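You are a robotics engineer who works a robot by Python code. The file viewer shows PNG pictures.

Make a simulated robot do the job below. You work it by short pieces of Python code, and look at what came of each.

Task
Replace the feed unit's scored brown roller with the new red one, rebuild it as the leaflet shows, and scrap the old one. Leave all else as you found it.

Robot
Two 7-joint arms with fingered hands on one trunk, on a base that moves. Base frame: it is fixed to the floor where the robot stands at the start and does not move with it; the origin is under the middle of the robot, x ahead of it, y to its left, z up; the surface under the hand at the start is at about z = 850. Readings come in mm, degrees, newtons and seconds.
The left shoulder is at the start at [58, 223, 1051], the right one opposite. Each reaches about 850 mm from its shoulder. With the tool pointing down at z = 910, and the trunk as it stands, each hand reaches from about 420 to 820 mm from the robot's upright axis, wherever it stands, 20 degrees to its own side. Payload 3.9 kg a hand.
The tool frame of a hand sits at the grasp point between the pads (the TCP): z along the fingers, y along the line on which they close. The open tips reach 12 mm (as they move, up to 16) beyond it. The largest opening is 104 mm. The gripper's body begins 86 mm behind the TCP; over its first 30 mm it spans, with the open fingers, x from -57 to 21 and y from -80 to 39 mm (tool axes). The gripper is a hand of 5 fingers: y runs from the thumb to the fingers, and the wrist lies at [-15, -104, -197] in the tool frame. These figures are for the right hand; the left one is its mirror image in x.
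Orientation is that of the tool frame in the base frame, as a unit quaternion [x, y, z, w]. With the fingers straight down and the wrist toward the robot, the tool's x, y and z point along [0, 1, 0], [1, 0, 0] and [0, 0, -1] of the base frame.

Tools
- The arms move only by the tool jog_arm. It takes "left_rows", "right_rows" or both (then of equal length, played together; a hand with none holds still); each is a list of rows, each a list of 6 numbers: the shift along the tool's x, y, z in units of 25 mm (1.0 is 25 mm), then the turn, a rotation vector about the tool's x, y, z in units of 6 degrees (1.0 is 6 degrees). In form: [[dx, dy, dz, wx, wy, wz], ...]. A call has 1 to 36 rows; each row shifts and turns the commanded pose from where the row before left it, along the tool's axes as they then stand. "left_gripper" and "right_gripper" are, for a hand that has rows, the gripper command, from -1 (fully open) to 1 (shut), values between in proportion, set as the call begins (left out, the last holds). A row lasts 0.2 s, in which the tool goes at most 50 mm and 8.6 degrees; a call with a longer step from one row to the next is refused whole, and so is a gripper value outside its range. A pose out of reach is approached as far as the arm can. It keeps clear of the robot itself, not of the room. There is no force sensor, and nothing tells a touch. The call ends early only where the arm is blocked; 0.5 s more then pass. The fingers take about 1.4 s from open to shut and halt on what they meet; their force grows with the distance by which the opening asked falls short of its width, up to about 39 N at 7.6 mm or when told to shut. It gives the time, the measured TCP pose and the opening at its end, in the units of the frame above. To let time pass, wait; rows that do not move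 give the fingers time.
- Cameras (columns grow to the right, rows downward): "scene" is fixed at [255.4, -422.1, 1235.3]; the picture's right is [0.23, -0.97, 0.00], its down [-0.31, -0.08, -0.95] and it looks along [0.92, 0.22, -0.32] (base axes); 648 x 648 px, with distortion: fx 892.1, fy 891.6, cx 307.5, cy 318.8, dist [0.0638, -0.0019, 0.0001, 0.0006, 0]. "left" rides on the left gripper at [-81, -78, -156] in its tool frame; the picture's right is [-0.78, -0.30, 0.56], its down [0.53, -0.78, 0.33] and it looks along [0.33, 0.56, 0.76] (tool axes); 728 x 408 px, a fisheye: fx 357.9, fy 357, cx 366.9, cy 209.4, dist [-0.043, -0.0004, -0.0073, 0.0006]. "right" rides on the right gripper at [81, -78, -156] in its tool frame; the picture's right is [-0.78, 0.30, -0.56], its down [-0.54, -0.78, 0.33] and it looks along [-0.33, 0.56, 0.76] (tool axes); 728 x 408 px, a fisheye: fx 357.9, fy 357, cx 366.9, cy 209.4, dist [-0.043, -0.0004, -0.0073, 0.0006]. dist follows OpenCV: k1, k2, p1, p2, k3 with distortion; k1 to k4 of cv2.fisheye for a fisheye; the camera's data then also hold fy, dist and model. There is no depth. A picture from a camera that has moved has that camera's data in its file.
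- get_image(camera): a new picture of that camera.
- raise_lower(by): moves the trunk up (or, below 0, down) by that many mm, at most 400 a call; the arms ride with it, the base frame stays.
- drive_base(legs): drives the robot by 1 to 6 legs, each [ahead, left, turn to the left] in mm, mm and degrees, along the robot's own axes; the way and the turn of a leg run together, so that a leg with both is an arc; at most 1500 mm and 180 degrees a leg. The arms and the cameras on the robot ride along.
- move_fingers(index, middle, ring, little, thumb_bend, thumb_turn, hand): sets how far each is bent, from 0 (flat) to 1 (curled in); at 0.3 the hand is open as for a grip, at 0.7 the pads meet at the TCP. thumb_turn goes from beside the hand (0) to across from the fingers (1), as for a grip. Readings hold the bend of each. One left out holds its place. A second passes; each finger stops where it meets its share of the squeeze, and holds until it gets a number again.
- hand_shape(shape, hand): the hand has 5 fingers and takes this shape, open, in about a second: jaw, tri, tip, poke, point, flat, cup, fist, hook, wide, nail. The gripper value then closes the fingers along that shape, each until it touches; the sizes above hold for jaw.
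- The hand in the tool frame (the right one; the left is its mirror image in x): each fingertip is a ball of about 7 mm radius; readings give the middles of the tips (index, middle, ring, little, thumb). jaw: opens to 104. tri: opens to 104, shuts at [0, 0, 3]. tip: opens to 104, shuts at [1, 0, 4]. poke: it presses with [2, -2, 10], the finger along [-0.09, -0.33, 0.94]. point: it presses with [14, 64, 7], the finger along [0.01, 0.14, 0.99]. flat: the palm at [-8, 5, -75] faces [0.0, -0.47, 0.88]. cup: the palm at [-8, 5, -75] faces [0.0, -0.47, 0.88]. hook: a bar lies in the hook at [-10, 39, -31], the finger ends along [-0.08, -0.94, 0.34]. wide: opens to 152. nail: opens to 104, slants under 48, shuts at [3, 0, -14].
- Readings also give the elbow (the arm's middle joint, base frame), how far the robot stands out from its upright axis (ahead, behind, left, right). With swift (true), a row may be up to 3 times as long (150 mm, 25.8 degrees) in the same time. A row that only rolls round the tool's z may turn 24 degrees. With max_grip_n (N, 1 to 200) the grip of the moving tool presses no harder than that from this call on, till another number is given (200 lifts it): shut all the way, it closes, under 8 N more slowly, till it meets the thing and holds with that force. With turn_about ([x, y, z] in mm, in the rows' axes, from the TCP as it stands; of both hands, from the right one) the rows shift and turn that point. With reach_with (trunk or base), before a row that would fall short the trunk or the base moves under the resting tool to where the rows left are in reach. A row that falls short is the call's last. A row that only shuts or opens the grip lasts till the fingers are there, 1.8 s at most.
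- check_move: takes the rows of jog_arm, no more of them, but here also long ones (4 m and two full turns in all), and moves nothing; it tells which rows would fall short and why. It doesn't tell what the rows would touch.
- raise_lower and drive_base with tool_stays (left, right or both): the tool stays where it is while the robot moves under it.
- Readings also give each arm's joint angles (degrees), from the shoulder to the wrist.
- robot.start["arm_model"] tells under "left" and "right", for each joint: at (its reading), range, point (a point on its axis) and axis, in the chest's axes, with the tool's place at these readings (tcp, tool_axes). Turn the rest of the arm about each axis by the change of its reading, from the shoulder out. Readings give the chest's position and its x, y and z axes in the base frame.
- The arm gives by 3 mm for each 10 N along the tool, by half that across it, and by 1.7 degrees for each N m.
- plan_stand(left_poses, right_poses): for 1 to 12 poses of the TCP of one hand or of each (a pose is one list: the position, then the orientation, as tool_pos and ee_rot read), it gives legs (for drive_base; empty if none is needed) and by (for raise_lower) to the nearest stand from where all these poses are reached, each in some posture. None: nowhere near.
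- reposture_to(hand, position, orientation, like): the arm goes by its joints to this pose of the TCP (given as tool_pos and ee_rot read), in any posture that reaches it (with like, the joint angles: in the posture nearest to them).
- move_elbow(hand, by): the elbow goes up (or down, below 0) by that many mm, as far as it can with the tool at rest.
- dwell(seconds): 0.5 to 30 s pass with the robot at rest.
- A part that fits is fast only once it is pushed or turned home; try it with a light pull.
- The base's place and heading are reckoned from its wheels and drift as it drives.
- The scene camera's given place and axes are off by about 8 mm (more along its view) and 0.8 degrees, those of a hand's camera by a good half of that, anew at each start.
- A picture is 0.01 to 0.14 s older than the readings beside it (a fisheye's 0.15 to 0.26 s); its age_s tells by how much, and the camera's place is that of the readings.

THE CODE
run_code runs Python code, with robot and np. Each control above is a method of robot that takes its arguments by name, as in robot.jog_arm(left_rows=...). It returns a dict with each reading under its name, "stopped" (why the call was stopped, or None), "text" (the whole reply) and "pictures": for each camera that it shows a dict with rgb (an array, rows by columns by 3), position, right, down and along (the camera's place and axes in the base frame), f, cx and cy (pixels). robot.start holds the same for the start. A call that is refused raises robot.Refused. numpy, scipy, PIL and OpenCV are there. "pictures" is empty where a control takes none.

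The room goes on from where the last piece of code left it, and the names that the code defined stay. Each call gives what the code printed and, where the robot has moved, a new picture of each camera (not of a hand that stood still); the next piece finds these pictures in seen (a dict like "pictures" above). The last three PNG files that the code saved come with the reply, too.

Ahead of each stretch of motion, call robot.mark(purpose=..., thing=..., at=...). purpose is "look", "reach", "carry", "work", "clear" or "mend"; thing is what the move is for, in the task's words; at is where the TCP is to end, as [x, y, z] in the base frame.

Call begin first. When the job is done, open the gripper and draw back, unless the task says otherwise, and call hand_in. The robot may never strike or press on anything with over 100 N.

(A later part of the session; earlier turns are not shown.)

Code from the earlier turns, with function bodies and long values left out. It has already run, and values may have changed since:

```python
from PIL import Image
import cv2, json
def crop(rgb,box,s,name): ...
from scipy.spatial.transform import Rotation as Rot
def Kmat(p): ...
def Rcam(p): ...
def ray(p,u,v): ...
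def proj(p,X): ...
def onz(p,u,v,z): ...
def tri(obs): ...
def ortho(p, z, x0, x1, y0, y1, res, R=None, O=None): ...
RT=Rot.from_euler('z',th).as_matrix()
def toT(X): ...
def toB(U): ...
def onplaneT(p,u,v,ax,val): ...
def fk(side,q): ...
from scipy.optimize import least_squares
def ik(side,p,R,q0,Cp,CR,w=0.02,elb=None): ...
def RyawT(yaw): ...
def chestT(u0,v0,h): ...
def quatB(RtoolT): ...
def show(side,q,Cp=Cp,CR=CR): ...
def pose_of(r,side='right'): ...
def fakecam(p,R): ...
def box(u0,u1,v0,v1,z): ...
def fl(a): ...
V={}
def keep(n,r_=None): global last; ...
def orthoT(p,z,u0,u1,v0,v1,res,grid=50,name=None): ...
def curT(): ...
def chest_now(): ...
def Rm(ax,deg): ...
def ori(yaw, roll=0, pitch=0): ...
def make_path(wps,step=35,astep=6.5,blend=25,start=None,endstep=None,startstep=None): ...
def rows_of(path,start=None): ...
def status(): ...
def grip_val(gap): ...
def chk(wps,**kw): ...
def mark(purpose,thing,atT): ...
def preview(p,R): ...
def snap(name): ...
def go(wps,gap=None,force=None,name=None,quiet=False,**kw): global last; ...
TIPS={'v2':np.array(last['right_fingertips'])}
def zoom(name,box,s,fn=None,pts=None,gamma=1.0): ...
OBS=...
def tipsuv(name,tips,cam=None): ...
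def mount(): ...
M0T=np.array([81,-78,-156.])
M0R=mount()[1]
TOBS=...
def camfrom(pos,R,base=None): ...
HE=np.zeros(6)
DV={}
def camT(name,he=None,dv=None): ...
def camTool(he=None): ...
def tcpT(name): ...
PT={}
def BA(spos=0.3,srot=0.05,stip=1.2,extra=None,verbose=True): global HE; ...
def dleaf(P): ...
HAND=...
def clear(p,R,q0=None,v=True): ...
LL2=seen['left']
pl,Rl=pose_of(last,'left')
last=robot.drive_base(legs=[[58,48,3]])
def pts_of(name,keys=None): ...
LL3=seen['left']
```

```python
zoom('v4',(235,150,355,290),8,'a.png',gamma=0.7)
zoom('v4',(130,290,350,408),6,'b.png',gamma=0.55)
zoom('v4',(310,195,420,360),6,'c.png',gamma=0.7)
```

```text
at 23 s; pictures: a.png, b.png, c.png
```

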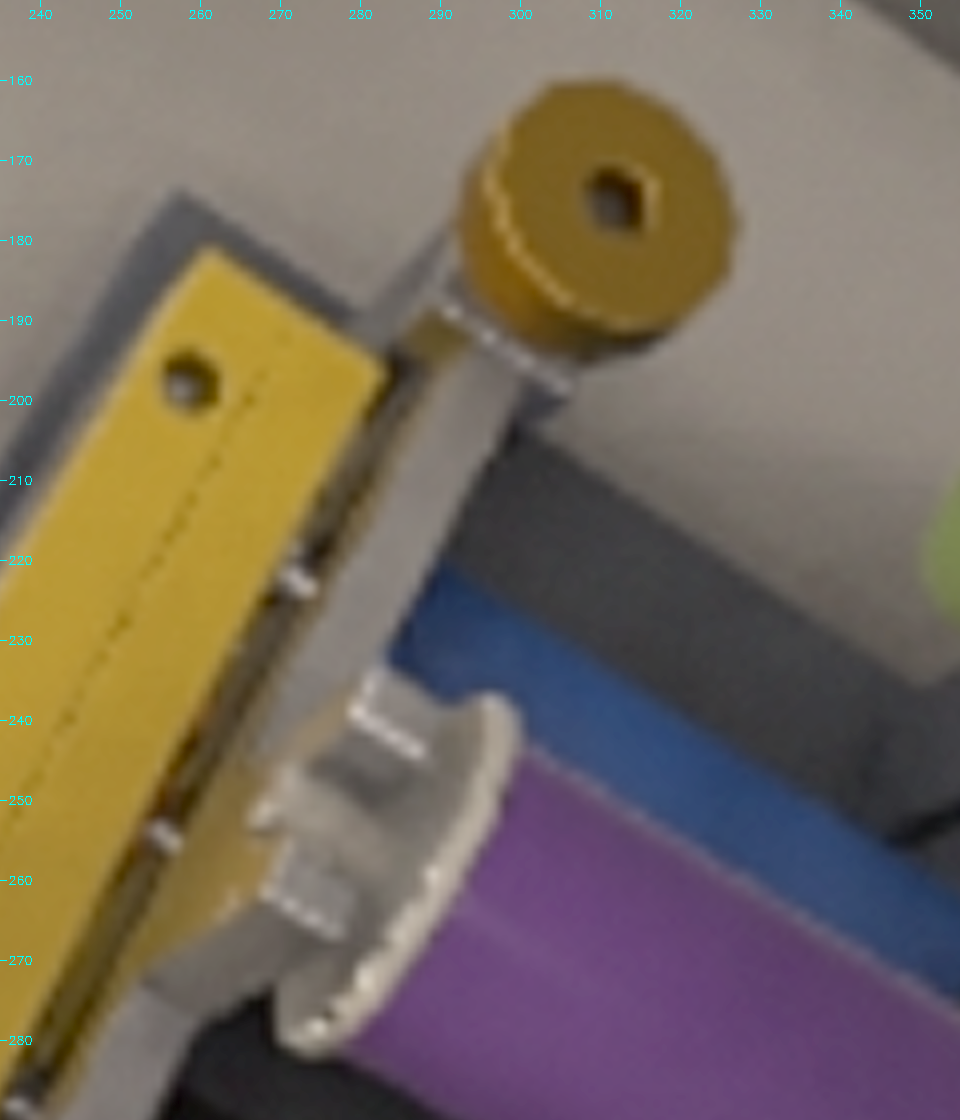

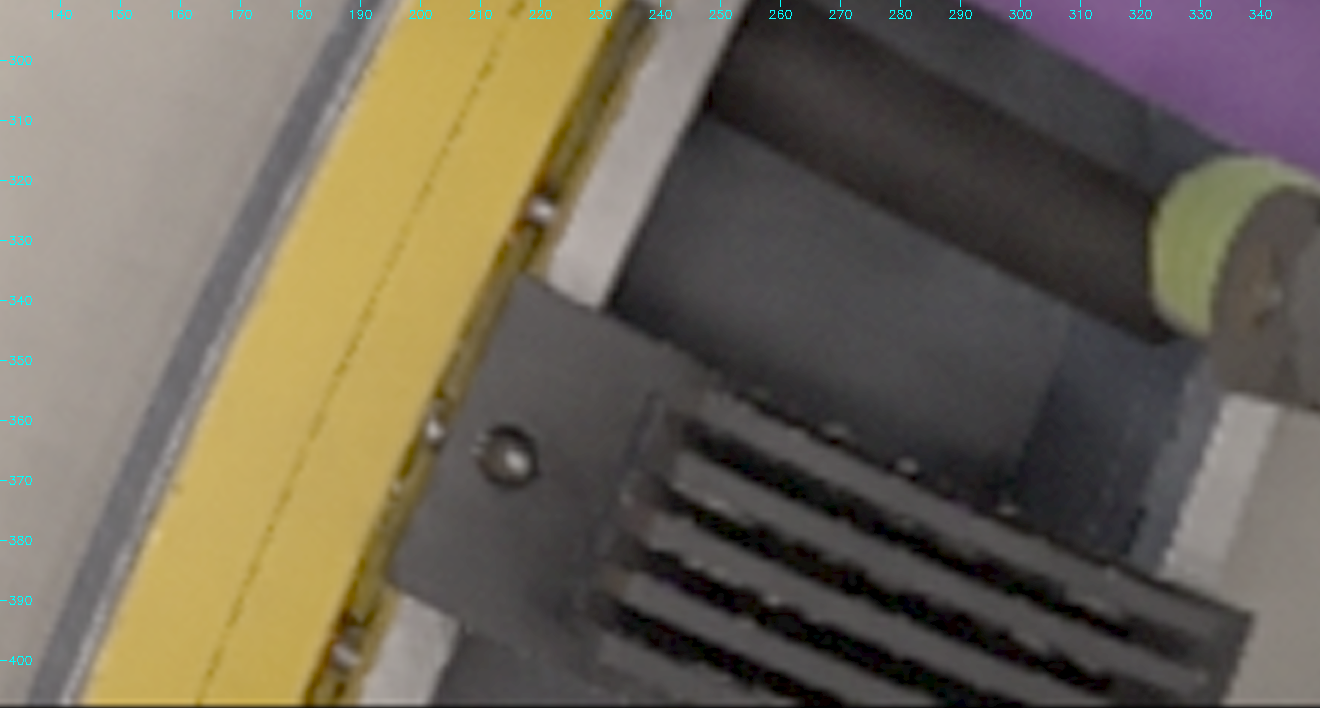

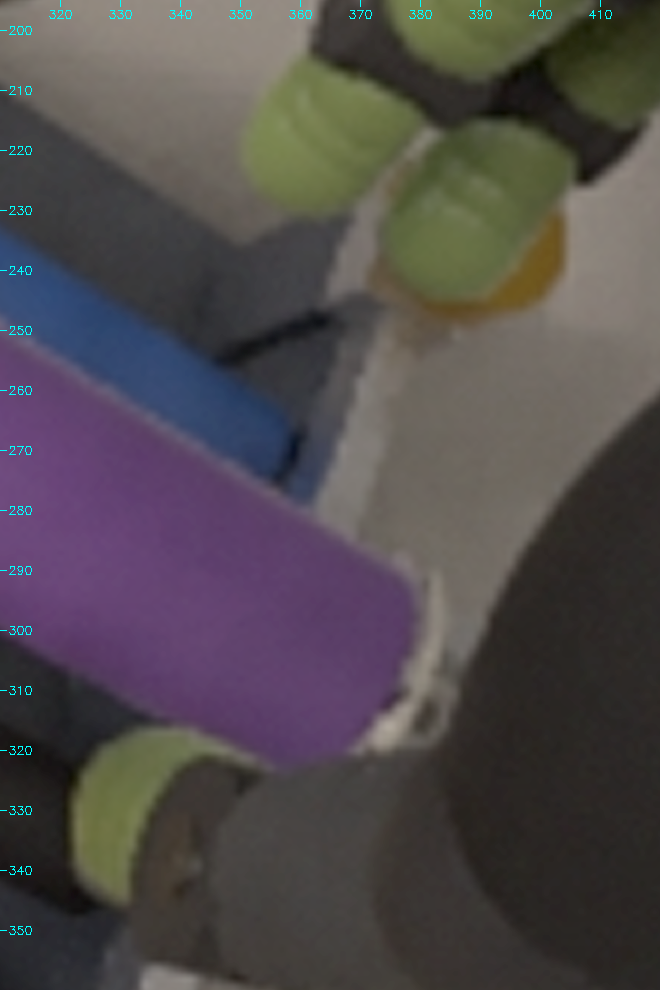

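```python
import time
def add(n,d):
    for k,uv in d.items(): OBS.setdefault(k,{})[n]=uv
def corner(name,uv,w=4):
    g=cv2.cvtColor(V[name][0]['rgb'],cv2.COLOR_RGB2GRAY)
    return tuple(cv2.cornerSubPix(g,np.float32([[uv]]),(w,w),(-1,-1),(3,40,0.01))[0,0].astype(float))
add('v3',{'nutFL':(331.9,162.4),'gholeL':(302.1,185.9),'baseFL':(284,166.9),'pinF':(309.6,300.1),'waxle':(302.2,384),'gFL':(300,174),'gBL':(316.5,180.9),'hFR':(297.3,319),'finBL':(381.3,298.3)})
add('v4',{'nutFL':(312.1,175.3),'gholeL':(258.8,197.6),'baseFL':(257.5,173.5),'pinF':(215.5,366.5),'gFL':(261.4,181),'gBL':(283.5,196),'hFR':(194.7,387),'finBL':(338.8,392.5),'paxle':(268.8,250)})
add('v1',{'gBL':(297.9,111),'gFL':(284.3,111.1)}); add('v2',{'gBL':(316,94.6),'gFL':(302,89.8),'hFR':(300.3,202.3)})
del OBS['paxle']['v2']
def zc(name,uv,r=9,s=12,g=0.7,pts=None):
    x,y=int(round(uv[0])),int(round(uv[1])); return zoom(name,(x-r,y-r,x+r,y+r),s,gamma=g,pts=[uv] if pts is None else pts)
OBS['rackBL']={n:corner(n,uv) for n,uv in {'v1':(229.8,168.8),'v2':(231.0,123.5),'v3':(219.5,208.5),'v4':(155,206)}.items()}
print(OBS['rackBL'])
TOBS+= [(TIPS['v4'][0],(362,219.3)),(TIPS['v4'][1],(385,234)),(TIPS['v4'][4],(336.3,330.5))]
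EPOCH1=['v1','v2','v2b']
def BA(spos=0.7,srot=0.1,stip=1.2,extra=None,verbose=True,show=None):
    global HE,EP
    keys=[k for k in OBS if len(OBS[k])>=2]; views=sorted({n for k in keys for n in OBS[k]})
    X0=[tri([(camT(n),*uv) for n,uv in OBS[k].items()])[0] for k in keys]
    idx={n:[i for i,k in enumerate(keys) if n in OBS[k]] for n in views}
    uvs={n:np.array([OBS[keys[i]][n] for i in idx[n]]) for n in views}
    nv=len(views); o=9+6*nv
    def full(n,d,ep):
        if n not in EPOCH1: return d
        pc=toT(V[n][0]['position'])-[258,530,0]; a=np.radians(ep[2])
        return d+[ep[0]-a*pc[1],ep[1]+a*pc[0],0,0,0,ep[2]]
    def f(x,ret=False):
        he=x[:6]; ep=x[6:9]; dv=x[9:o].reshape(-1,6); X=x[o:].reshape(-1,3); r=[he[:3]/3.5,he[3:]/0.4,ep/[1.5,1.5,0.15]]; e={}
        for j,n in enumerate(views):
            d=proj(camT(n,he,full(n,dv[j],ep)),X[idx[n]])-uvs[n]; e[n]=d; r+= [d.ravel()/0.4,dv[j,:3]/spos,dv[j,3:]/srot]
        d=proj(camTool(he),np.array([t for t,_ in TOBS]))-np.array([u for _,u in TOBS]); r.append(d.ravel()/stip); e['tips']=d
        if extra: r.append(np.array(extra(dict(zip(keys,X)))))
        return e if ret else np.concatenate(r)
    s=least_squares(f,np.r_[HE,np.zeros(3+6*nv),np.ravel(X0)],loss='soft_l1',f_scale=2)
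    x=s.x; HE=x[:6].copy(); EP=x[6:9]
    for j,n in enumerate(views): DV[n]=full(n,x[9+6*j:15+6*j],EP)
    X=x[o:].reshape(-1,3); PT.update(dict(zip(keys,X)))
    if verbose:
        sd=np.sqrt(np.diag(np.linalg.inv(s.jac.T@s.jac)))
        print('HE',HE,'sd',sd[:6],'EP',EP,'cost',round(s.cost,1)); e=f(x,True)
        for j,n in enumerate(views): print(n,'dv',x[9+6*j:15+6*j],'rms',np.sqrt((e[n]**2).mean()).round(2),'worst',keys[idx[n][np.abs(e[n]).max(1).argmax()]],np.abs(e[n]).max().round(1))
        print('tips rms',np.sqrt((e['tips']**2).mean()).round(2),e['tips'].mean(0))
        for i,k in enumerate(keys):
            if show is None or k in show: print(k,X[i],sd[o+3*i:][:3].round(1),len(OBS[k]))
def cons(P):
    z=[P[k][2] for k in ('gholeL','gholeR','gBR','gFR','gFL','gBL')]
    return list((np.array(z)-np.mean(z))/0.3)+[(P['nutFL'][2]-P['nutBL'][2])/0.3,(P['rackBL'][2]-P['rackBR'][2])/0.3]
BA(extra=cons)
```

```text
{'v1': (np.float64(228.58004760742188), np.float64(167.49166870117188)), 'v2': (np.float64(231.55076599121094), np.float64(123.07547760009766)), 'v3': (np.float64(219.80335998535156), np.float64(207.24862670898438)), 'v4': (np.float64(154.5117950439453), np.float64(205.32217407226562))}
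HE [1.16 2.71 2.32 0.5  0.57 0.3 ] sd [0.9  0.96 1.02 0.24 0.24 0.24] EP [ 0.32 -1.25 -0.01] cost 42.8
v1 dv [-0.23 -0.94  1.75 -0.02 -0.06  0.02] rms 0.37 worst baseFL 1.2
v2 dv [ 0.3   0.57  0.26  0.08 -0.01 -0.01] rms 0.26 worst gBL 0.7
v3 dv [-0.17  1.79 -1.04  0.03 -0.01 -0.  ] rms 0.37 worst finBL 0.7
v4 dv [ 0.1  -1.07 -0.55 -0.09  0.03 -0.02] rms 0.27 worst pinF 0.7
tips rms 0.69 [-0.04  0.02]
nutFL [959.25 841.72 924.22] [1.1 1.8 2.2] 4
nutBL [1035.35  841.15  924.21] [1.6 2.  2.3] 2
gholeL [935.87 808.93 913.41] [1.  1.5 2.1] 4
gholeR [933.87 583.61 913.4 ] [1.3 1.1 2.1] 2
pinF [958.01 696.84 920.7 ] [1.1 1.  2. ] 4
baseFL [928.25 856.04 860.45] [1.2 2.  2.7] 4
gBR [947.97 571.45 913.41] [1.4 1.2 2.1] 2
gFR [927.22 571.11 913.36] [1.3 1.2 2.1] 2
rackBL [869.44 783.29 853.1 ] [1.1 1.4 2.4] 4
rackBR [871.89 506.15 853.1 ] [1.6 1.5 2.5] 2
waxle [954.15 621.4  934.08] [1.3 1.1 2.3] 3
paxle [954.34 771.53 936.17] [1.  1.3 2.2] 2
gFL [931.5  820.79 913.4 ] [1.  1.6 2.1] 4
gBL [950.3  820.66 913.51] [1.  1.6 2.1] 4
hFR [953.31 679.27 909.34] [1.1 1.  2. ] 3
finBL [1037.56  713.91  919.87] [2.5 1.3 3.9] 2
at 23 s; pictures: none, as the robot has not moved
```

```python
WT=0.0
def camT(name,he=None,dv=None):
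    he=HE if he is None else he
    key=(name,WT,id(V[name][0]))
    if key not in _cc:
        p,(tp,tR)=V[name]; Rc=Rot.from_matrix(Rcam(p)); Rt=Rot.from_matrix(tR@M0R)
        R=RT.T@(Rc*Rot.from_rotvec(WT*(Rc.inv()*Rt).as_rotvec())).as_matrix()
        _cc[key]=(toT((1-WT)*p['position']+WT*(tp+tR@M0T)),R)
    pos,R=_cc[key]
    dv=DV.get(name,np.zeros(6)) if dv is None else dv
    return camfrom(pos+R@he[:3]+dv[:3],Rot.from_rotvec(np.radians(dv[3:])).as_matrix()@R@Rot.from_rotvec(np.radians(he[3:])).as_matrix(),V[name][0])
_cc={}
for WT in (1.0,0.5):
    print('WT',WT); BA(extra=cons,show=['nutFL','gholeL','gholeR','pinF','rackBL','paxle'])
print(mount()[0])
```

```text
WT 1.0
HE [0.96 3.1  2.45 0.61 0.62 0.32] sd [0.91 0.97 1.03 0.24 0.24 0.24] EP [ 0.49 -2.   -0.02] cost 39.8
v1 dv [ 0.09 -0.55  0.98 -0.01 -0.07  0.04] rms 0.37 worst baseFL 1.3
v2 dv [0.01 0.16 0.48 0.07 0.01 0.01] rms 0.26 worst gBL 0.6
v3 dv [ 0.06  1.31 -0.67  0.03 -0.05 -0.03] rms 0.36 worst finBL 0.8
v4 dv [-0.16 -0.66 -0.73 -0.08  0.05 -0.02] rms 0.27 worst pinF 0.6
tips rms 0.7 [-0.03  0.05]
nutFL [961.1  841.67 923.71] [1.1 1.7 2.2] 4
gholeL [937.68 808.71 912.89] [1.  1.4 2.1] 4
gholeR [935.7  582.75 912.9 ] [1.3 1.1 2.1] 2
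pinF [960.04 696.37 920.03] [1.1 1.  2. ] 4
rackBL [871.13 782.99 852.49] [1.1 1.3 2.4] 4
paxle [956.32 771.22 935.46] [1.  1.3 2.2] 2
WT 0.5
HE [1.05 2.9  2.38 0.55 0.6  0.31] sd [0.9  0.96 1.02 0.24 0.24 0.24] EP [ 0.4  -1.61 -0.02] cost 40.8
v1 dv [-0.07 -0.74  1.34 -0.01 -0.07  0.03] rms 0.37 worst baseFL 1.2
v2 dv [ 0.16  0.36  0.36  0.08 -0.   -0.  ] rms 0.26 worst gBL 0.6
v3 dv [-0.06  1.55 -0.85  0.03 -0.03 -0.02] rms 0.37 worst finBL 0.7
v4 dv [-0.03 -0.86 -0.64 -0.08  0.04 -0.02] rms 0.27 worst pinF 0.6
tips rms 0.69 [-0.04  0.03]
nutFL [960.18 841.7  923.96] [1.1 1.8 2.2] 4
gholeL [936.78 808.83 913.14] [1.  1.4 2.1] 4
gholeR [934.79 583.19 913.14] [1.3 1.1 2.1] 2
pinF [959.03 696.61 920.36] [1.1 1.  2. ] 4
rackBL [870.29 783.15 852.79] [1.1 1.4 2.4] 4
paxle [955.33 771.38 935.81] [1.  1.3 2.2] 2
[[  80.82  -77.02 -156.08]
 [  80.83  -77.88 -154.96]
 [  82.62  -78.96 -155.93]
 [  82.51  -79.11 -155.86]
 [  82.84  -77.31 -156.82]
 [  83.36  -76.44 -155.91]]
at 23 s; pictures: none, as the robot has not moved
```

```python
WT=1.0; BA(extra=cons,verbose=False)
from scipy.ndimage import map_coordinates
def circ(c,r,ax='u',n=40,yaw=0):
    a=np.linspace(0,2*np.pi,n+1)
    P=np.stack([0*a,r*np.cos(a),r*np.sin(a)],1) if ax=='u' else np.stack([r*np.cos(a),r*np.sin(a),0*a],1)
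    return P@Rm('z',yaw).T+c
def cyl_edges(cam,A,B,r,n=12,t0=0.0,t1=1.0):
    A=np.array(A,float);B=np.array(B,float);d=(B-A)/np.linalg.norm(B-A); w=cam['position']-A; w=w-d*(w@d); D=np.linalg.norm(w); w/=D; s=np.cross(d,w)
    ca=r/D; sa=np.sqrt(1-ca*ca); T=np.linspace(t0,t1,n)[:,None]
    return [A+(B-A)*T+r*(ca*w+k*sa*s) for k in (1,-1)]
def overlay(name,boxp,s,lines,fn=None,gamma=0.7,cam=None,col=(255,0,0)):
    im=zoom(name,boxp,s,gamma=gamma); cam=cam or camT(name)
    for Lp in lines:
        uv=(proj(cam,Lp)-boxp[:2])*s
        if len(uv)==1: cv2.drawMarker(im,tuple(int(round(t)) for t in uv[0]),col,cv2.MARKER_CROSS,9,1)
        else: cv2.polylines(im,[np.round(uv*16).astype(np.int32)],False,col,1,cv2.LINE_AA,4)
    if fn: Image.fromarray(im).save(fn)
    return im
def edge_search(img,uv,nrm,w=4,sign=0):
    t=np.arange(-w,w+0.01,0.25); out=[];st_=[]
    for p,n in zip(uv,nrm):
        tg=np.array([-n[1],n[0]]); pr=0
        for k in (-1,0,1):
            q=p+k*tg+t[:,None]*n
            pr=pr+np.stack([map_coordinates(img[...,c],[q[:,1],q[:,0]],order=1) for c in range(img.shape[2])],1)/3
        g=pr[4:]-pr[:-4]; g=np.linalg.norm(g,axis=1) if sign==0 else np.maximum(sign*g.sum(1),0)
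        i=g.argmax(); m=(np.abs(np.arange(len(g))-i)<=5)&(g>0.5*g[i])
        out.append(p+n*((t[2:-2]*g*m).sum()/max((g*m).sum(),1e-6))); st_.append(g[i])
    return np.array(out),np.array(st_)
def normals(uv):
    d=np.gradient(uv,axis=0); d/=np.linalg.norm(d,axis=1)[:,None]; return np.stack([d[:,1],-d[:,0]],1)
def raylinedist(cam,uv,A,B):
    d=(np.array(B)-A)/np.linalg.norm(np.array(B)-A); out=[]
    for u,v in uv:
        r_=ray(cam,u,v); n=np.cross(d,r_); n/=np.linalg.norm(n); out.append(abs((cam['position']-A)@n))
    return np.array(out)
def fitcyl(spec,u0,u1,x0,fixr=None,w=4,chan=None,prior=None):
    # spec: list of (view, side, t0, t1); x=(v front, v back, z, r)
    x=np.array(x0,float)
    for it in range(2):
        E=[]
        for n,sd,t0,t1 in spec:
            cam=camT(n); uv=proj(cam,cyl_edges(cam,[u0,x[0],x[2]],[u1,x[1],x[2]],x[3],10,t0,t1)[sd])
            img=V[n][0]['rgb'].astype(float); img=img if chan is None else chan(img)
            e,s=edge_search(img,uv,normals(uv),w if it==0 else 2.5); E.append((cam,e))
        def f(x):
            r=[raylinedist(c,e,np.array([u0,x[0],x[2]]),[u1,x[1],x[2]])-x[3] for c,e in E]
            if fixr: r.append([(x[3]-fixr)*30])
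            if prior: r.append(prior(x))
            return np.concatenate(r)
        s=least_squares(f,x,loss='soft_l1',f_scale=0.3); x=s.x
    print('cyl',x,'res',[round(float(t),2) for t in f(x)[:10*len(spec)].reshape(-1,10).mean(1)]); return x
purp=lambda im: (im[...,0:1]+im[...,2:3])/2-im[...,1:2]
xp=fitcyl([('v1',0,.1,.9),('v1',1,.1,.9),('v2',0,.1,.9),('v2',1,.1,.9),('v3',1,.1,.9),('v3',0,.1,.9),('v4',0,.1,.7),('v4',1,.1,.7)],969,1030,[771,771,935.5,12],chan=purp)
def spool_lines(n,uc,v0,v1,z,r,hl=32.5,rf=14):
    cam=camT(n); A=np.array([uc-hl,v0,z]);B=np.array([uc+hl,v1,z])
    return cyl_edges(cam,A,B,r)+[circ(A,rf),circ(B,rf)]
ims=[overlay(n,b,5,spool_lines(n,999,xp[0],xp[1],xp[2],xp[3])) for n,b in [('v1',(280,90,420,190)),('v2',(280,80,420,180)),('v3',(280,180,420,280)),('v4',(255,225,395,325))]]
Image.fromarray(np.vstack([np.hstack(ims[:2]),np.hstack(ims[2:])])).save('a.png')
```

```text
cyl [770.45 769.91 936.26  13.03] res [0.3, -0.24, -0.1, 0.06, -0.44, 0.11, -0.19, 0.17]
at 23 s; pictures: a.png
```

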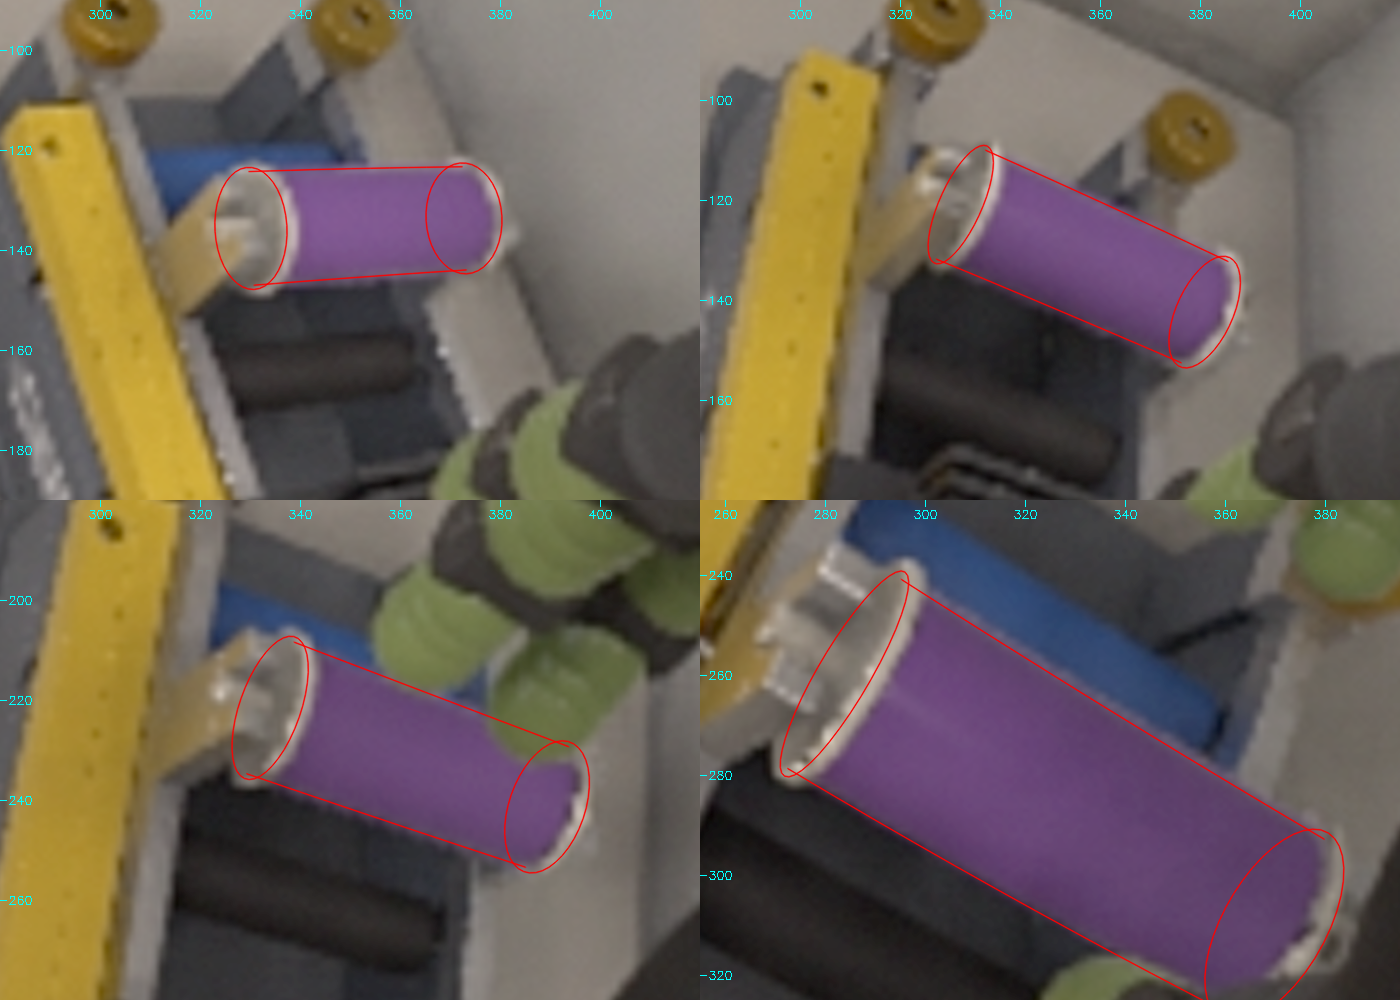

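```python
OFF=DV['v4'][:3].copy()   # model minus reading, at the last fitted view
def goM(wps,**kw): return go([(np.array(p,float)-OFF,R) for p,R in wps],**kw)
def grip(gap,force=None,name=None,n=1):
    global last
    a={} if force is None else {'max_grip_n':force}
    last=robot.jog_arm(right_rows=[[0]*6]*n,right_gripper=grip_val(gap),**a)
    if name: snap(name); TIPS[name]=np.array(last['right_fingertips'])
    status()
UY=0.45
mark('reach','purple spool',[998.5,770.2,938.8])
goM([([998.5,770.3,938.8],ori(90+UY))],step=15,name='p0'); TIPS['p0']=np.array(last['right_fingertips'])
overlay('p0',(220,150,440,370),4,spool_lines('p0',998.5,xp[0],xp[1],xp[2],xp[3])+[PT[k][None] for k in ('nutFL','gholeL','gBL')],'a.png')
a=orthoT(camT('v1'),880,590,860,500,800,0.4,grid=20); b=orthoT(camT('v2'),880,590,860,500,800,0.4,grid=20)
Image.fromarray(np.hstack([a,b])).save('b.png')
```

```text
t 24.5 TCP [998.48 771.29 942.6 ] yaw/roll/pitch [90.35  0.07  0.14] gap 51.5 stopped None
  q [69.6, 48.6, -47.6, 39.1, 91.0, -71.9, -55.4] elbow [ 766.59  493.2  1128.2 ] chest [ 245.03  549.4  1200.1 ]
  tips [[7.2, 32.7, 4.1], [-8.8, 33.1, 3.2], [-25.0, -6.1, -54.8], [-36.6, -8.0, -62.1], [0.0, -33.4, 2.5]] [0.5, 0.5, 0.95, 0.96, 0.51, 1.0]
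at 25 s; pictures: scene, right, a.png, b.png
```

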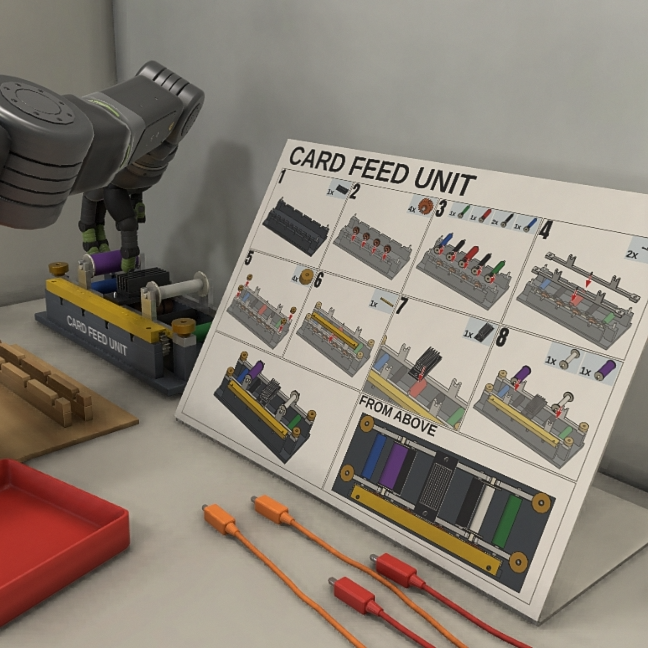

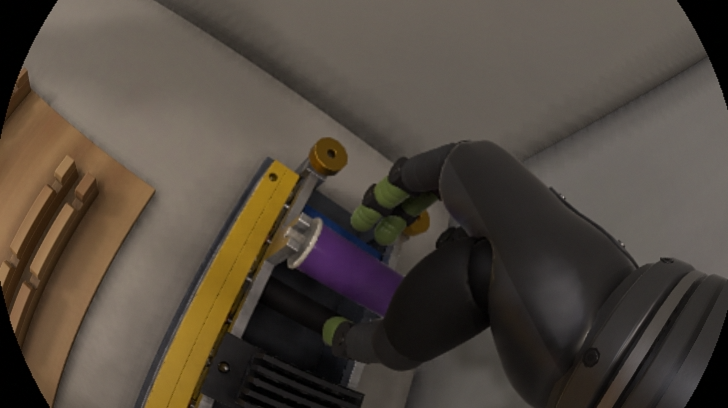

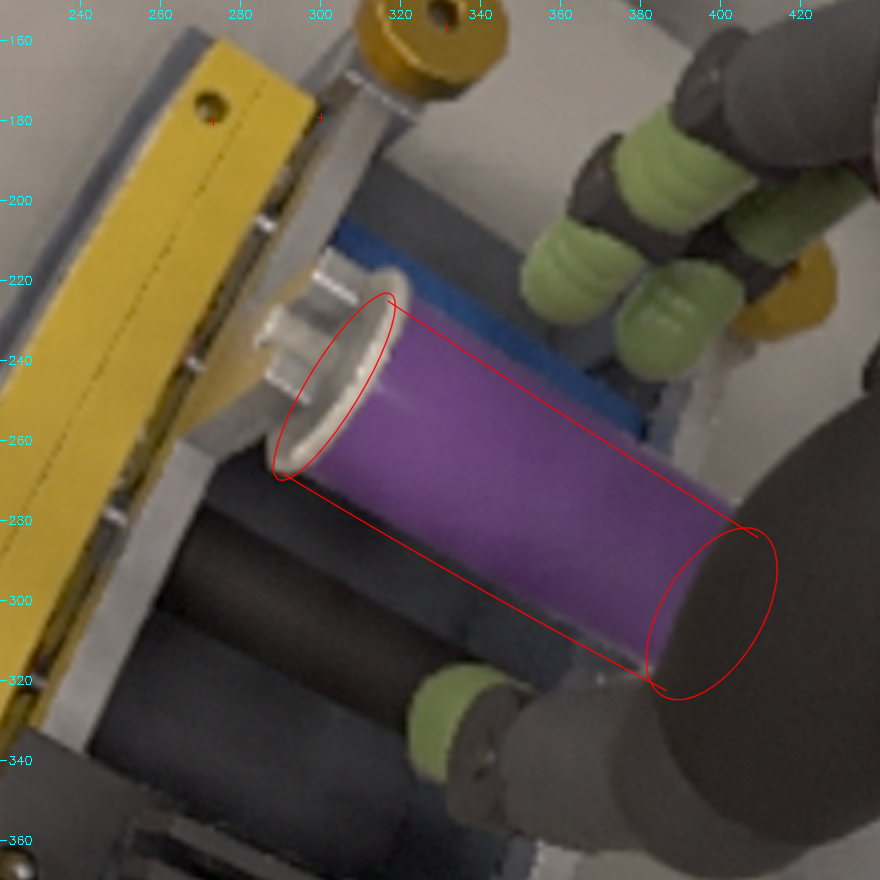

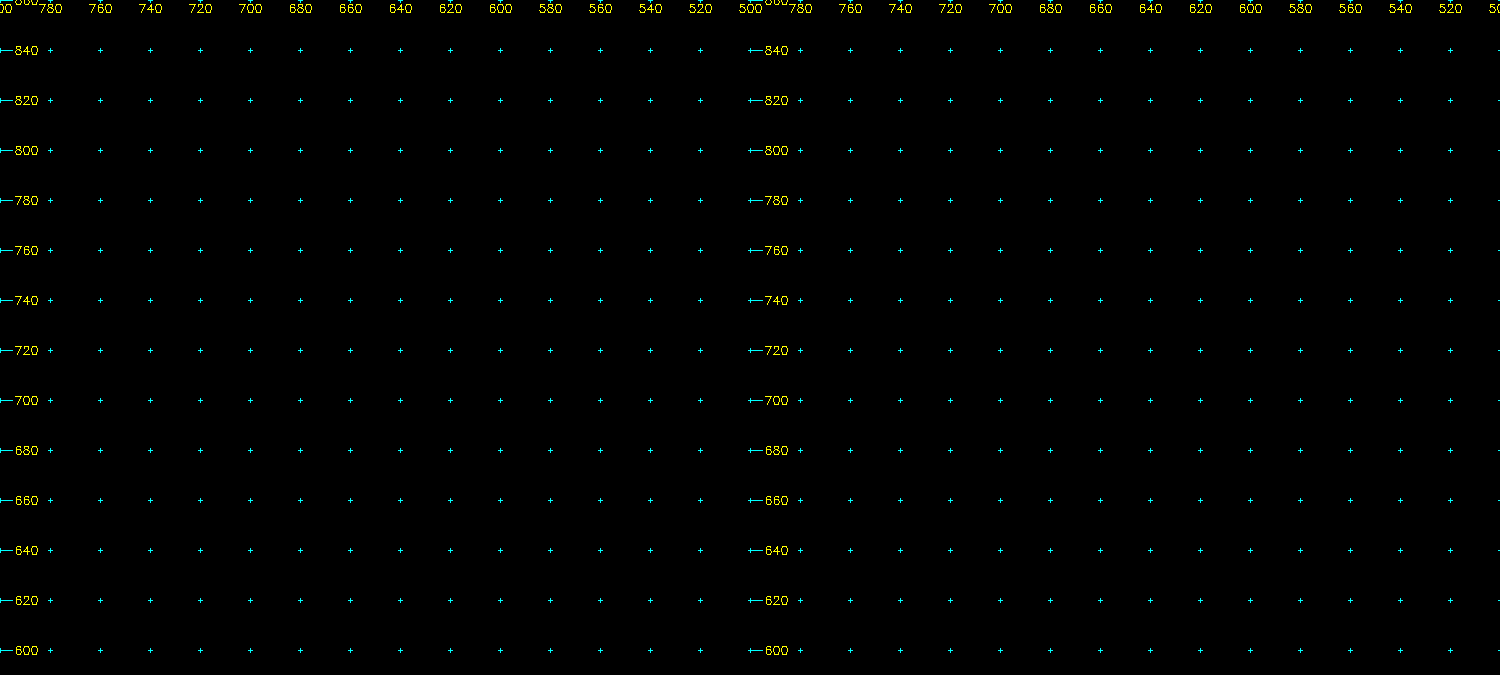

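```python
def orthoC(cam,z,u0,u1,v0,v1,res,grid=20,name=None,gamma=1):
    im=ortho(cam,z,u0,u1,v0,v1,res).copy()
    if gamma!=1: im=(255*(im/255.)**gamma).astype(np.uint8)
    if grid:
        for x in range(int(np.ceil(u0/grid)*grid),int(u1)+1,grid):
            y=int(round((u1-x)/res)); cv2.putText(im,str(x),(2,y+4),0,0.4,(0,255,255))
            for v in range(int(np.ceil(v0/grid)*grid),int(v1)+1,grid):
                cv2.drawMarker(im,(int(round((v1-v)/res)),y),(0,255,255),cv2.MARKER_CROSS,5,1)
        for v in range(int(np.ceil(v0/grid)*grid),int(v1)+1,grid):
            cv2.putText(im,str(v),(int((v1-v)/res)-12,12),0,0.4,(0,255,255))
    if name: Image.fromarray(im).save(name)
    return im
def track(k,new,ref=None,h=5,srch=5,res=0.2):
    X=PT[k]; cn=camT(new)
    if ref is None:
        dn=cn['position']-X; dn/=np.linalg.norm(dn)
        def sc_(n):
            d=camT(n)['position']-X; return np.arccos(np.clip(d@dn/np.linalg.norm(d),-1,1))+np.linalg.norm(d)/2000
        ref=min([n for n in OBS[k] if n!=new],key=sc_)
    cr=camT(ref); Xr=onz(cr,*OBS[k][ref],X[2])
    T=ortho(cr,X[2],Xr[0]-h-1e-6,Xr[0]+h,Xr[1]-h-1e-6,Xr[1]+h,res).astype(np.float32)
    H=h+srch; I=ortho(cn,X[2],X[0]-H-1e-6,X[0]+H,X[1]-H-1e-6,X[1]+H,res).astype(np.float32)
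    m=cv2.matchTemplate(I,T,cv2.TM_CCOEFF_NORMED); i,j=np.unravel_index(m.argmax(),m.shape)
    if not(0<i<m.shape[0]-1 and 0<j<m.shape[1]-1): return None,0
    di=0.5*(m[i-1,j]-m[i+1,j])/(m[i-1,j]-2*m[i,j]+m[i+1,j]); dj=0.5*(m[i,j-1]-m[i,j+1])/(m[i,j-1]-2*m[i,j]+m[i,j+1])
    Y=X+[srch-(i+di)*res,srch-(j+dj)*res,0]
    return tuple(float(t) for t in proj(cn,Y)[0]),float(m[i,j])
def pnp(name,spos=1.5,srot=0.15,v=True,keys=None):
    global OFF
    ks=[k for k in (keys or OBS) if name in OBS[k] and k in PT]; X=np.array([PT[k] for k in ks]); uv=np.array([OBS[k][name] for k in ks])
    f=lambda d: np.r_[(proj(camT(name,None,d),X)-uv).ravel()/0.4,d[:3]/spos,d[3:]/srot]
    s=least_squares(f,np.zeros(6),loss='soft_l1',f_scale=2); DV[name]=s.x
    p,R=tcpM(name); OFF=p-toT(V[name][1][0])
    if v: print(name,'dv',s.x,'TCP(model)',p,'off',OFF,{k:tuple(float(t) for t in e.round(1)) for k,e in zip(ks,proj(camT(name),X)-uv)})
def tcpM(name):
    c=camT(name); ct=camTool(); R=Rcam(c)@Rcam(ct).T
    return c['position']-R@ct['position'],R
def locate(name,keys,thr=0.75,**kw):
    out={}
    for k in keys:
        uv=proj(camT(name),PT[k])[0]
        if not(8<uv[0]<720 and 8<uv[1]<400): continue
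        uv,s=track(k,name); out[k]=round(s,2)
        if s>thr: OBS[k][name]=uv
        else: OBS[k].pop(name,None)
    print(out); pnp(name,**kw)
locate('p0',['nutFL','gholeL','gFL','gBL','hFR','pinF','finBL','rackBL'],spos=3)
print(tcpM('v4')[0],tcpT('p0')[0],tcpT('v4')[0])
a=orthoC(camT('v1'),882,590,860,500,800,0.4); b=orthoC(camT('v2'),882,590,860,500,800,0.4)
Image.fromarray(np.hstack([a,b])).save('b.png')
```

```text
{'nutFL': 0.98, 'gholeL': 0.97, 'gFL': 0.75, 'gBL': 0.96, 'hFR': 0.98, 'pinF': 0.91, 'finBL': 0.98, 'rackBL': 0.98}
p0 dv [ 1.54 -1.53 -1.03  0.09  0.04  0.01] TCP(model) [999.92 770.01 941.65] off [ 1.43 -1.29 -0.95] {'nutFL': (0.2, 0.2), 'gholeL': (-0.1, 0.3), 'pinF': (-0.2, 0.7), 'rackBL': (0.3, -0.3), 'gFL': (-0.2, -0.7), 'gBL': (-0.1, 0.2), 'hFR': (0.2, -0.2), 'finBL': (-0.1, -0.3)}
[998.25 771.4  971.89] [997.29 771.06 942.21] [996.37 773.42 972.62]
at 25 s; pictures: b.png
```

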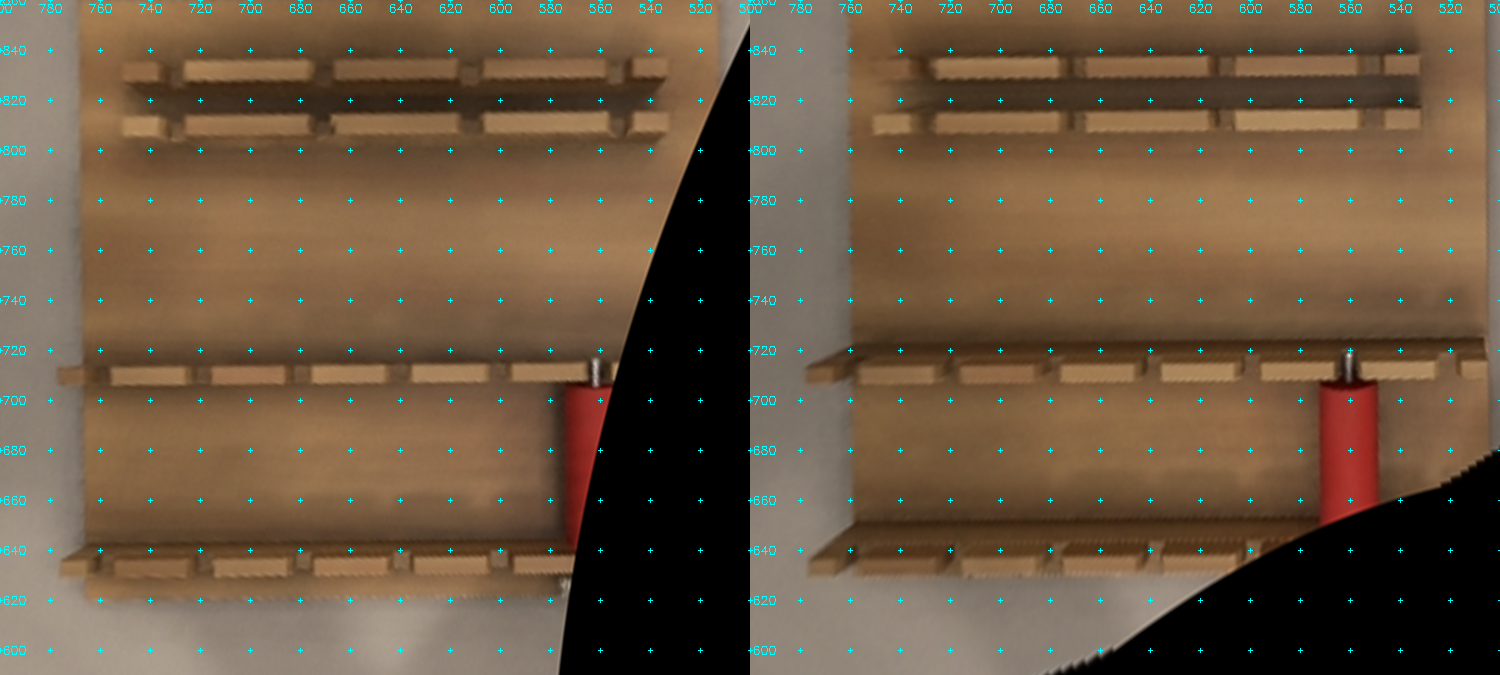

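```python
LOG=[]
def nudge(d,name=None,n=1,rot=None,gap=None,force=None,quiet=False):
    # small shift d (table axes, mm) and turn rot (table rotvec, deg) from the commanded pose
    global last
    p,R=curT(); rv=np.zeros(3) if rot is None else R.T@np.array(rot,float)
    a={}
    if gap is not None: a['right_gripper']=grip_val(gap)
    if force is not None: a['max_grip_n']=force
    last=robot.jog_arm(right_rows=[fl(np.r_[R.T@np.array(d,float)/25/n,rv/6/n])]*n,**a)
    if name: snap(name); TIPS[name]=np.array(last['right_fingertips'])
    print('moved',curT()[0]-p,'asked',d)
    if not quiet: status()
nudge([-1,0.2,-3.2])
grip(0,force=14,name='p1')
locate('p1',['nutFL','gholeL','gBL','hFR','pinF','finBL','rackBL'])
overlay('p1',(220,150,440,370),4,spool_lines('p1',998.5,xp[0],xp[1],xp[2],xp[3]),'a.png');
```

```text
moved [-0.47 -0.2  -3.4 ] asked [-1, 0.2, -3.2]
t 25.2 TCP [998.02 771.09 939.2 ] yaw/roll/pitch [90.35 -0.03  0.11] gap 51.5 stopped None
  q [69.4, 48.2, -47.6, 38.7, 90.9, -71.6, -55.7] elbow [ 766.17  496.94 1127.1 ] chest [ 244.97  549.48 1200.1 ]
  tips [[7.2, 32.7, 4.1], [-8.8, 33.1, 3.2], [-25.0, -6.1, -54.8], [-36.6, -8.0, -62.1], [0.0, -33.4, 2.5]] [0.5, 0.5, 0.95, 0.96, 0.51, 1.0]
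t 28.2 TCP [997.68 771.22 939.7 ] yaw/roll/pitch [90.35 -0.03  0.11] gap 20.8 stopped None
  q [69.3, 48.5, -47.6, 39.2, 91.0, -71.6, -55.4] elbow [ 766.92  489.05 1124.2 ] chest [ 245.24  549.79 1200.1 ]
  tips [[8.2, 16.5, 4.8], [-8.8, 15.9, 3.9], [-24.4, -5.3, -65.2], [-36.4, -5.4, -70.2], [0.0, -20.1, 2.1]] [0.62, 0.63, 1.0, 1.0, 0.61, 1.0]
{'nutFL': 0.97, 'gholeL': 0.97, 'gBL': 0.98, 'hFR': 0.98, 'pinF': 0.94, 'finBL': 0.99, 'rackBL': 0.99}
p1 dv [ 1.6   0.2  -1.46  0.06 -0.05 -0.  ] TCP(model) [999.42 771.57 938.39] off [ 1.74  0.35 -1.31] {'nutFL': (-0.2, -0.1), 'gholeL': (-0.1, 0.2), 'pinF': (-0.3, 0.5), 'rackBL': (0.4, -0.3), 'gBL': (0.1, 0.2), 'hFR': (0.1, -0.0), 'finBL': (0.1, -0.5)}
at 28 s; pictures: scene, right, a.png
```

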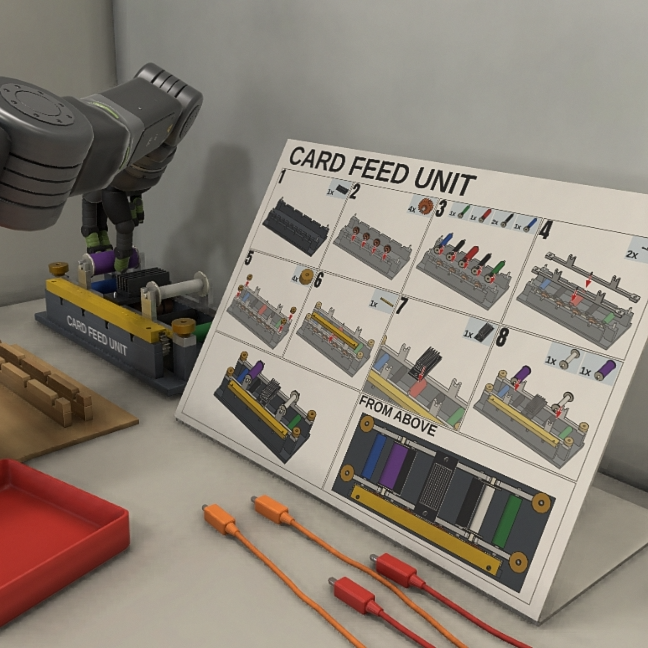

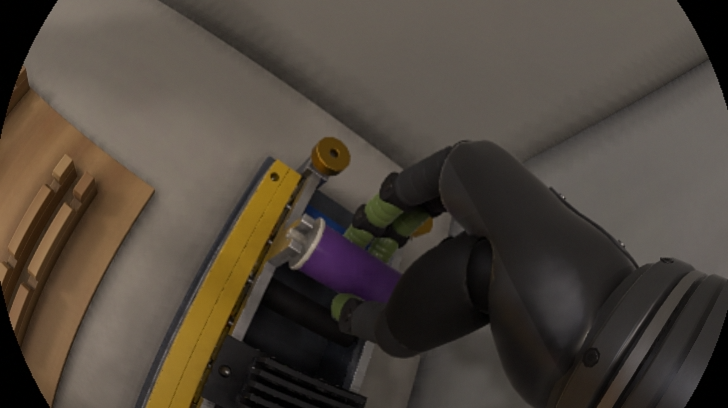

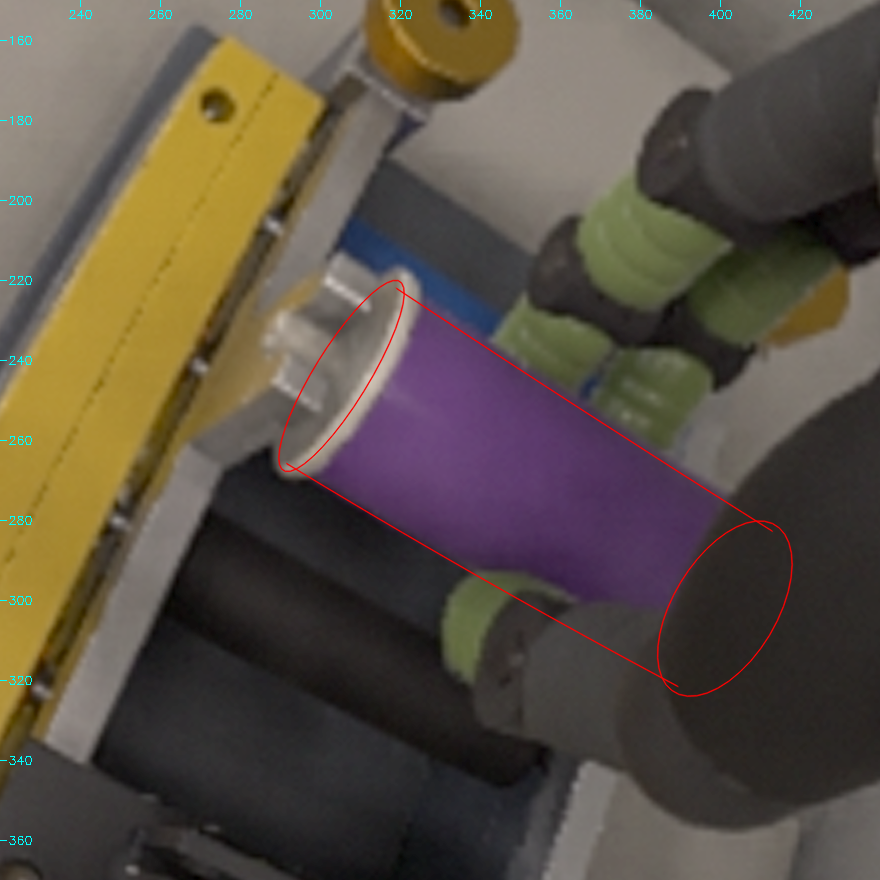

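```python
def snap(name):
    time.sleep(0.45)
    g=robot.get_image(camera='right'); V[name]=(g['pictures']['right'],pose_of(last)); TIPS[name]=np.array(last['right_fingertips']); DV.pop(name,None); return V[name][0]
UK=['nutFL','gholeL','gBL','hFR','pinF','finBL','rackBL']
snap('p1b'); locate('p1b',UK)
mark('carry','purple spool',[998.5,770.2,968])
nudge([0,0,30],n=3,name='p2'); locate('p2',UK)
zoom('p2',(220,150,440,370),4,'a.png',gamma=0.7);
```

```text
{'nutFL': 1.0, 'gholeL': 1.0, 'gBL': 1.0, 'hFR': 1.0, 'pinF': 1.0, 'finBL': 1.0, 'rackBL': 1.0}
p1b dv [ 1.63  0.21 -1.48  0.06 -0.05  0.  ] TCP(model) [999.43 771.59 938.36] off [ 1.75  0.37 -1.34] {'nutFL': (-0.2, -0.1), 'gholeL': (-0.1, 0.2), 'pinF': (-0.3, 0.5), 'rackBL': (0.4, -0.3), 'gBL': (0.1, 0.1), 'hFR': (0.1, -0.0), 'finBL': (0.1, -0.5)}
moved [ 1.72 -0.02 29.9 ] asked [0, 0, 30]
t 29.3 TCP [999.4 771.2 969.6] yaw/roll/pitch [90.35 -0.03  0.11] gap 20.2 stopped None
  q [72.2, 49.1, -47.4, 40.3, 89.7, -74.5, -53.3] elbow [ 769.73  492.71 1135.7 ] chest [ 245.03  549.4  1200.1 ]
  tips [[9.2, 15.7, 3.9], [-8.8, 15.9, 3.9], [-25.0, -4.5, -65.0], [-37.2, -5.4, -71.2], [2.0, -19.2, 2.4]] [0.62, 0.63, 1.0, 1.0, 0.61, 1.0]
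{'nutFL': 0.96, 'gholeL': 0.99, 'gBL': 0.98, 'hFR': 0.98, 'pinF': 0.88, 'finBL': 0.99, 'rackBL': 0.99}
p2 dv [ 0.65 -1.05 -1.47  0.03  0.01 -0.01] TCP(model) [1000.04  770.23  968.16] off [ 0.64 -0.97 -1.44] {'nutFL': (0.2, -0.1), 'gholeL': (-0.1, 0.1), 'pinF': (-0.2, 0.5), 'rackBL': (0.4, -0.3), 'gBL': (-0.2, 0.1), 'hFR': (0.1, 0.1), 'finBL': (-0.1, -0.6)}
at 29 s; pictures: scene, right, a.png
```

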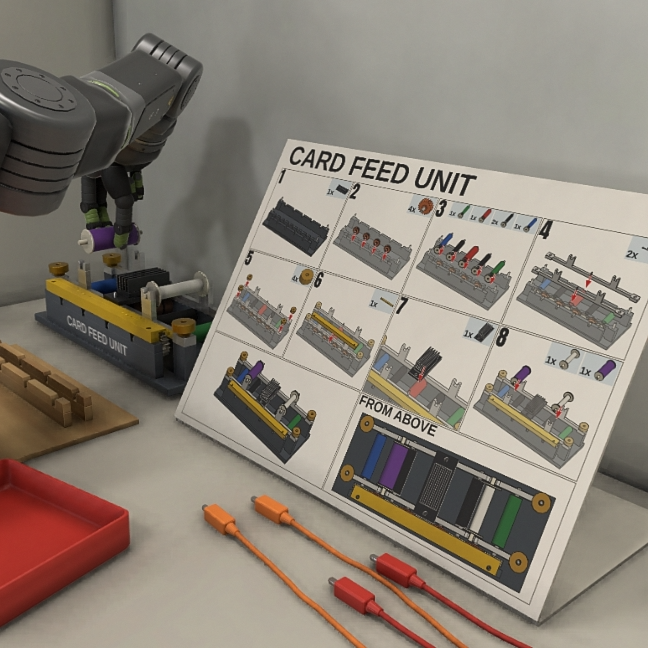

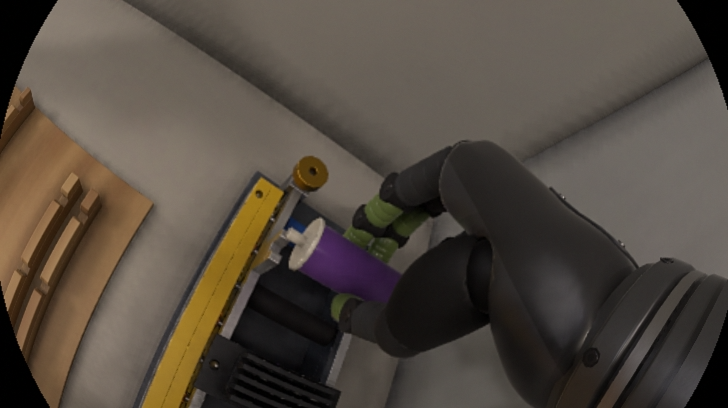

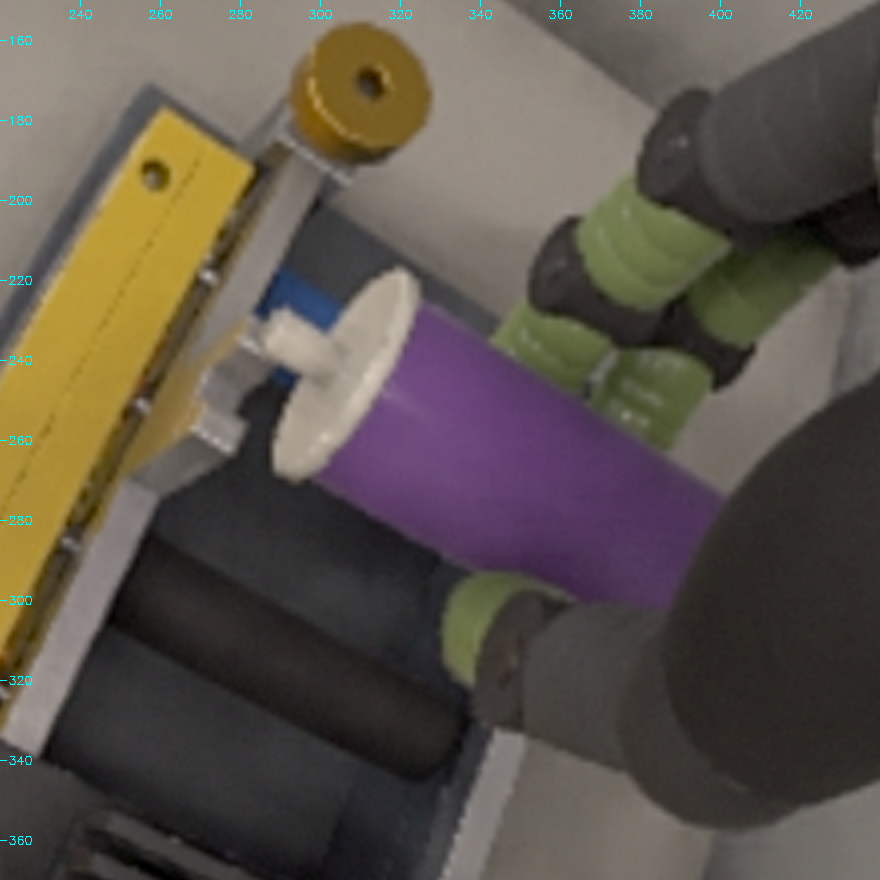

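```python
def ik_path(wps,**kw):
    q=last['right_joint angles']; c,r_=chest_now(); worst=[1e9,1e9,0]
    for p,R in make_path(wps,**kw):
        q,e,pts=ik('right',p,R,q,c,r_); H=HAND[:,:3]@R.T+p; fa=np.linspace(pts[3],pts[5],10)
        worst=[min(worst[0],(dleaf(H)-HAND[:,3]).min(),(dleaf(fa)-np.linspace(68,50,10)).min()),min(worst[1],(1112-H[:,0]-HAND[:,3]).min(),(950-H[:,1]-HAND[:,3]).min()),max(worst[2],e)]
    print('leaflet %.0f wall %.0f ikerr %.1f'%tuple(worst),'end q',q.round(0),'elbow',pts[3].round(0))
w=[([960,769,985],None),([720,763,960],None),([673,762,915],ori(90.4))]
ik_path(w)
mark('carry','purple spool',[673,762,882])
go(w,step=45,blend=50,name='p3')
zoom('p3',(200,120,460,380),4,'a.png',gamma=0.8)
a=orthoC(camT('p3'),882,590,860,560,800,0.3,name='b.png')
```

```text
leaflet 114 wall 59 ikerr 0.0 end q [ 44.  68. -54. 125.  61. -57.  18.] elbow [ 751.  361. 1107.]
t 32.6 TCP [669.69 762.49 915.5 ] yaw/roll/pitch [90.35  0.07  0.14] gap 20.3 stopped None
  q [47.2, 68.5, -57.3, 125.3, 60.9, -55.8, 19.9] elbow [ 754.58  361.68 1112.2 ] chest [ 243.62  547.93 1199.6 ]
  tips [[9.2, 15.7, 3.9], [-8.8, 15.9, 3.9], [-25.0, -4.5, -65.0], [-37.2, -5.4, -71.2], [2.0, -19.2, 2.4]] [0.62, 0.63, 1.0, 1.0, 0.61, 1.0]
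at 33 s; pictures: scene, right, a.png, b.png
```

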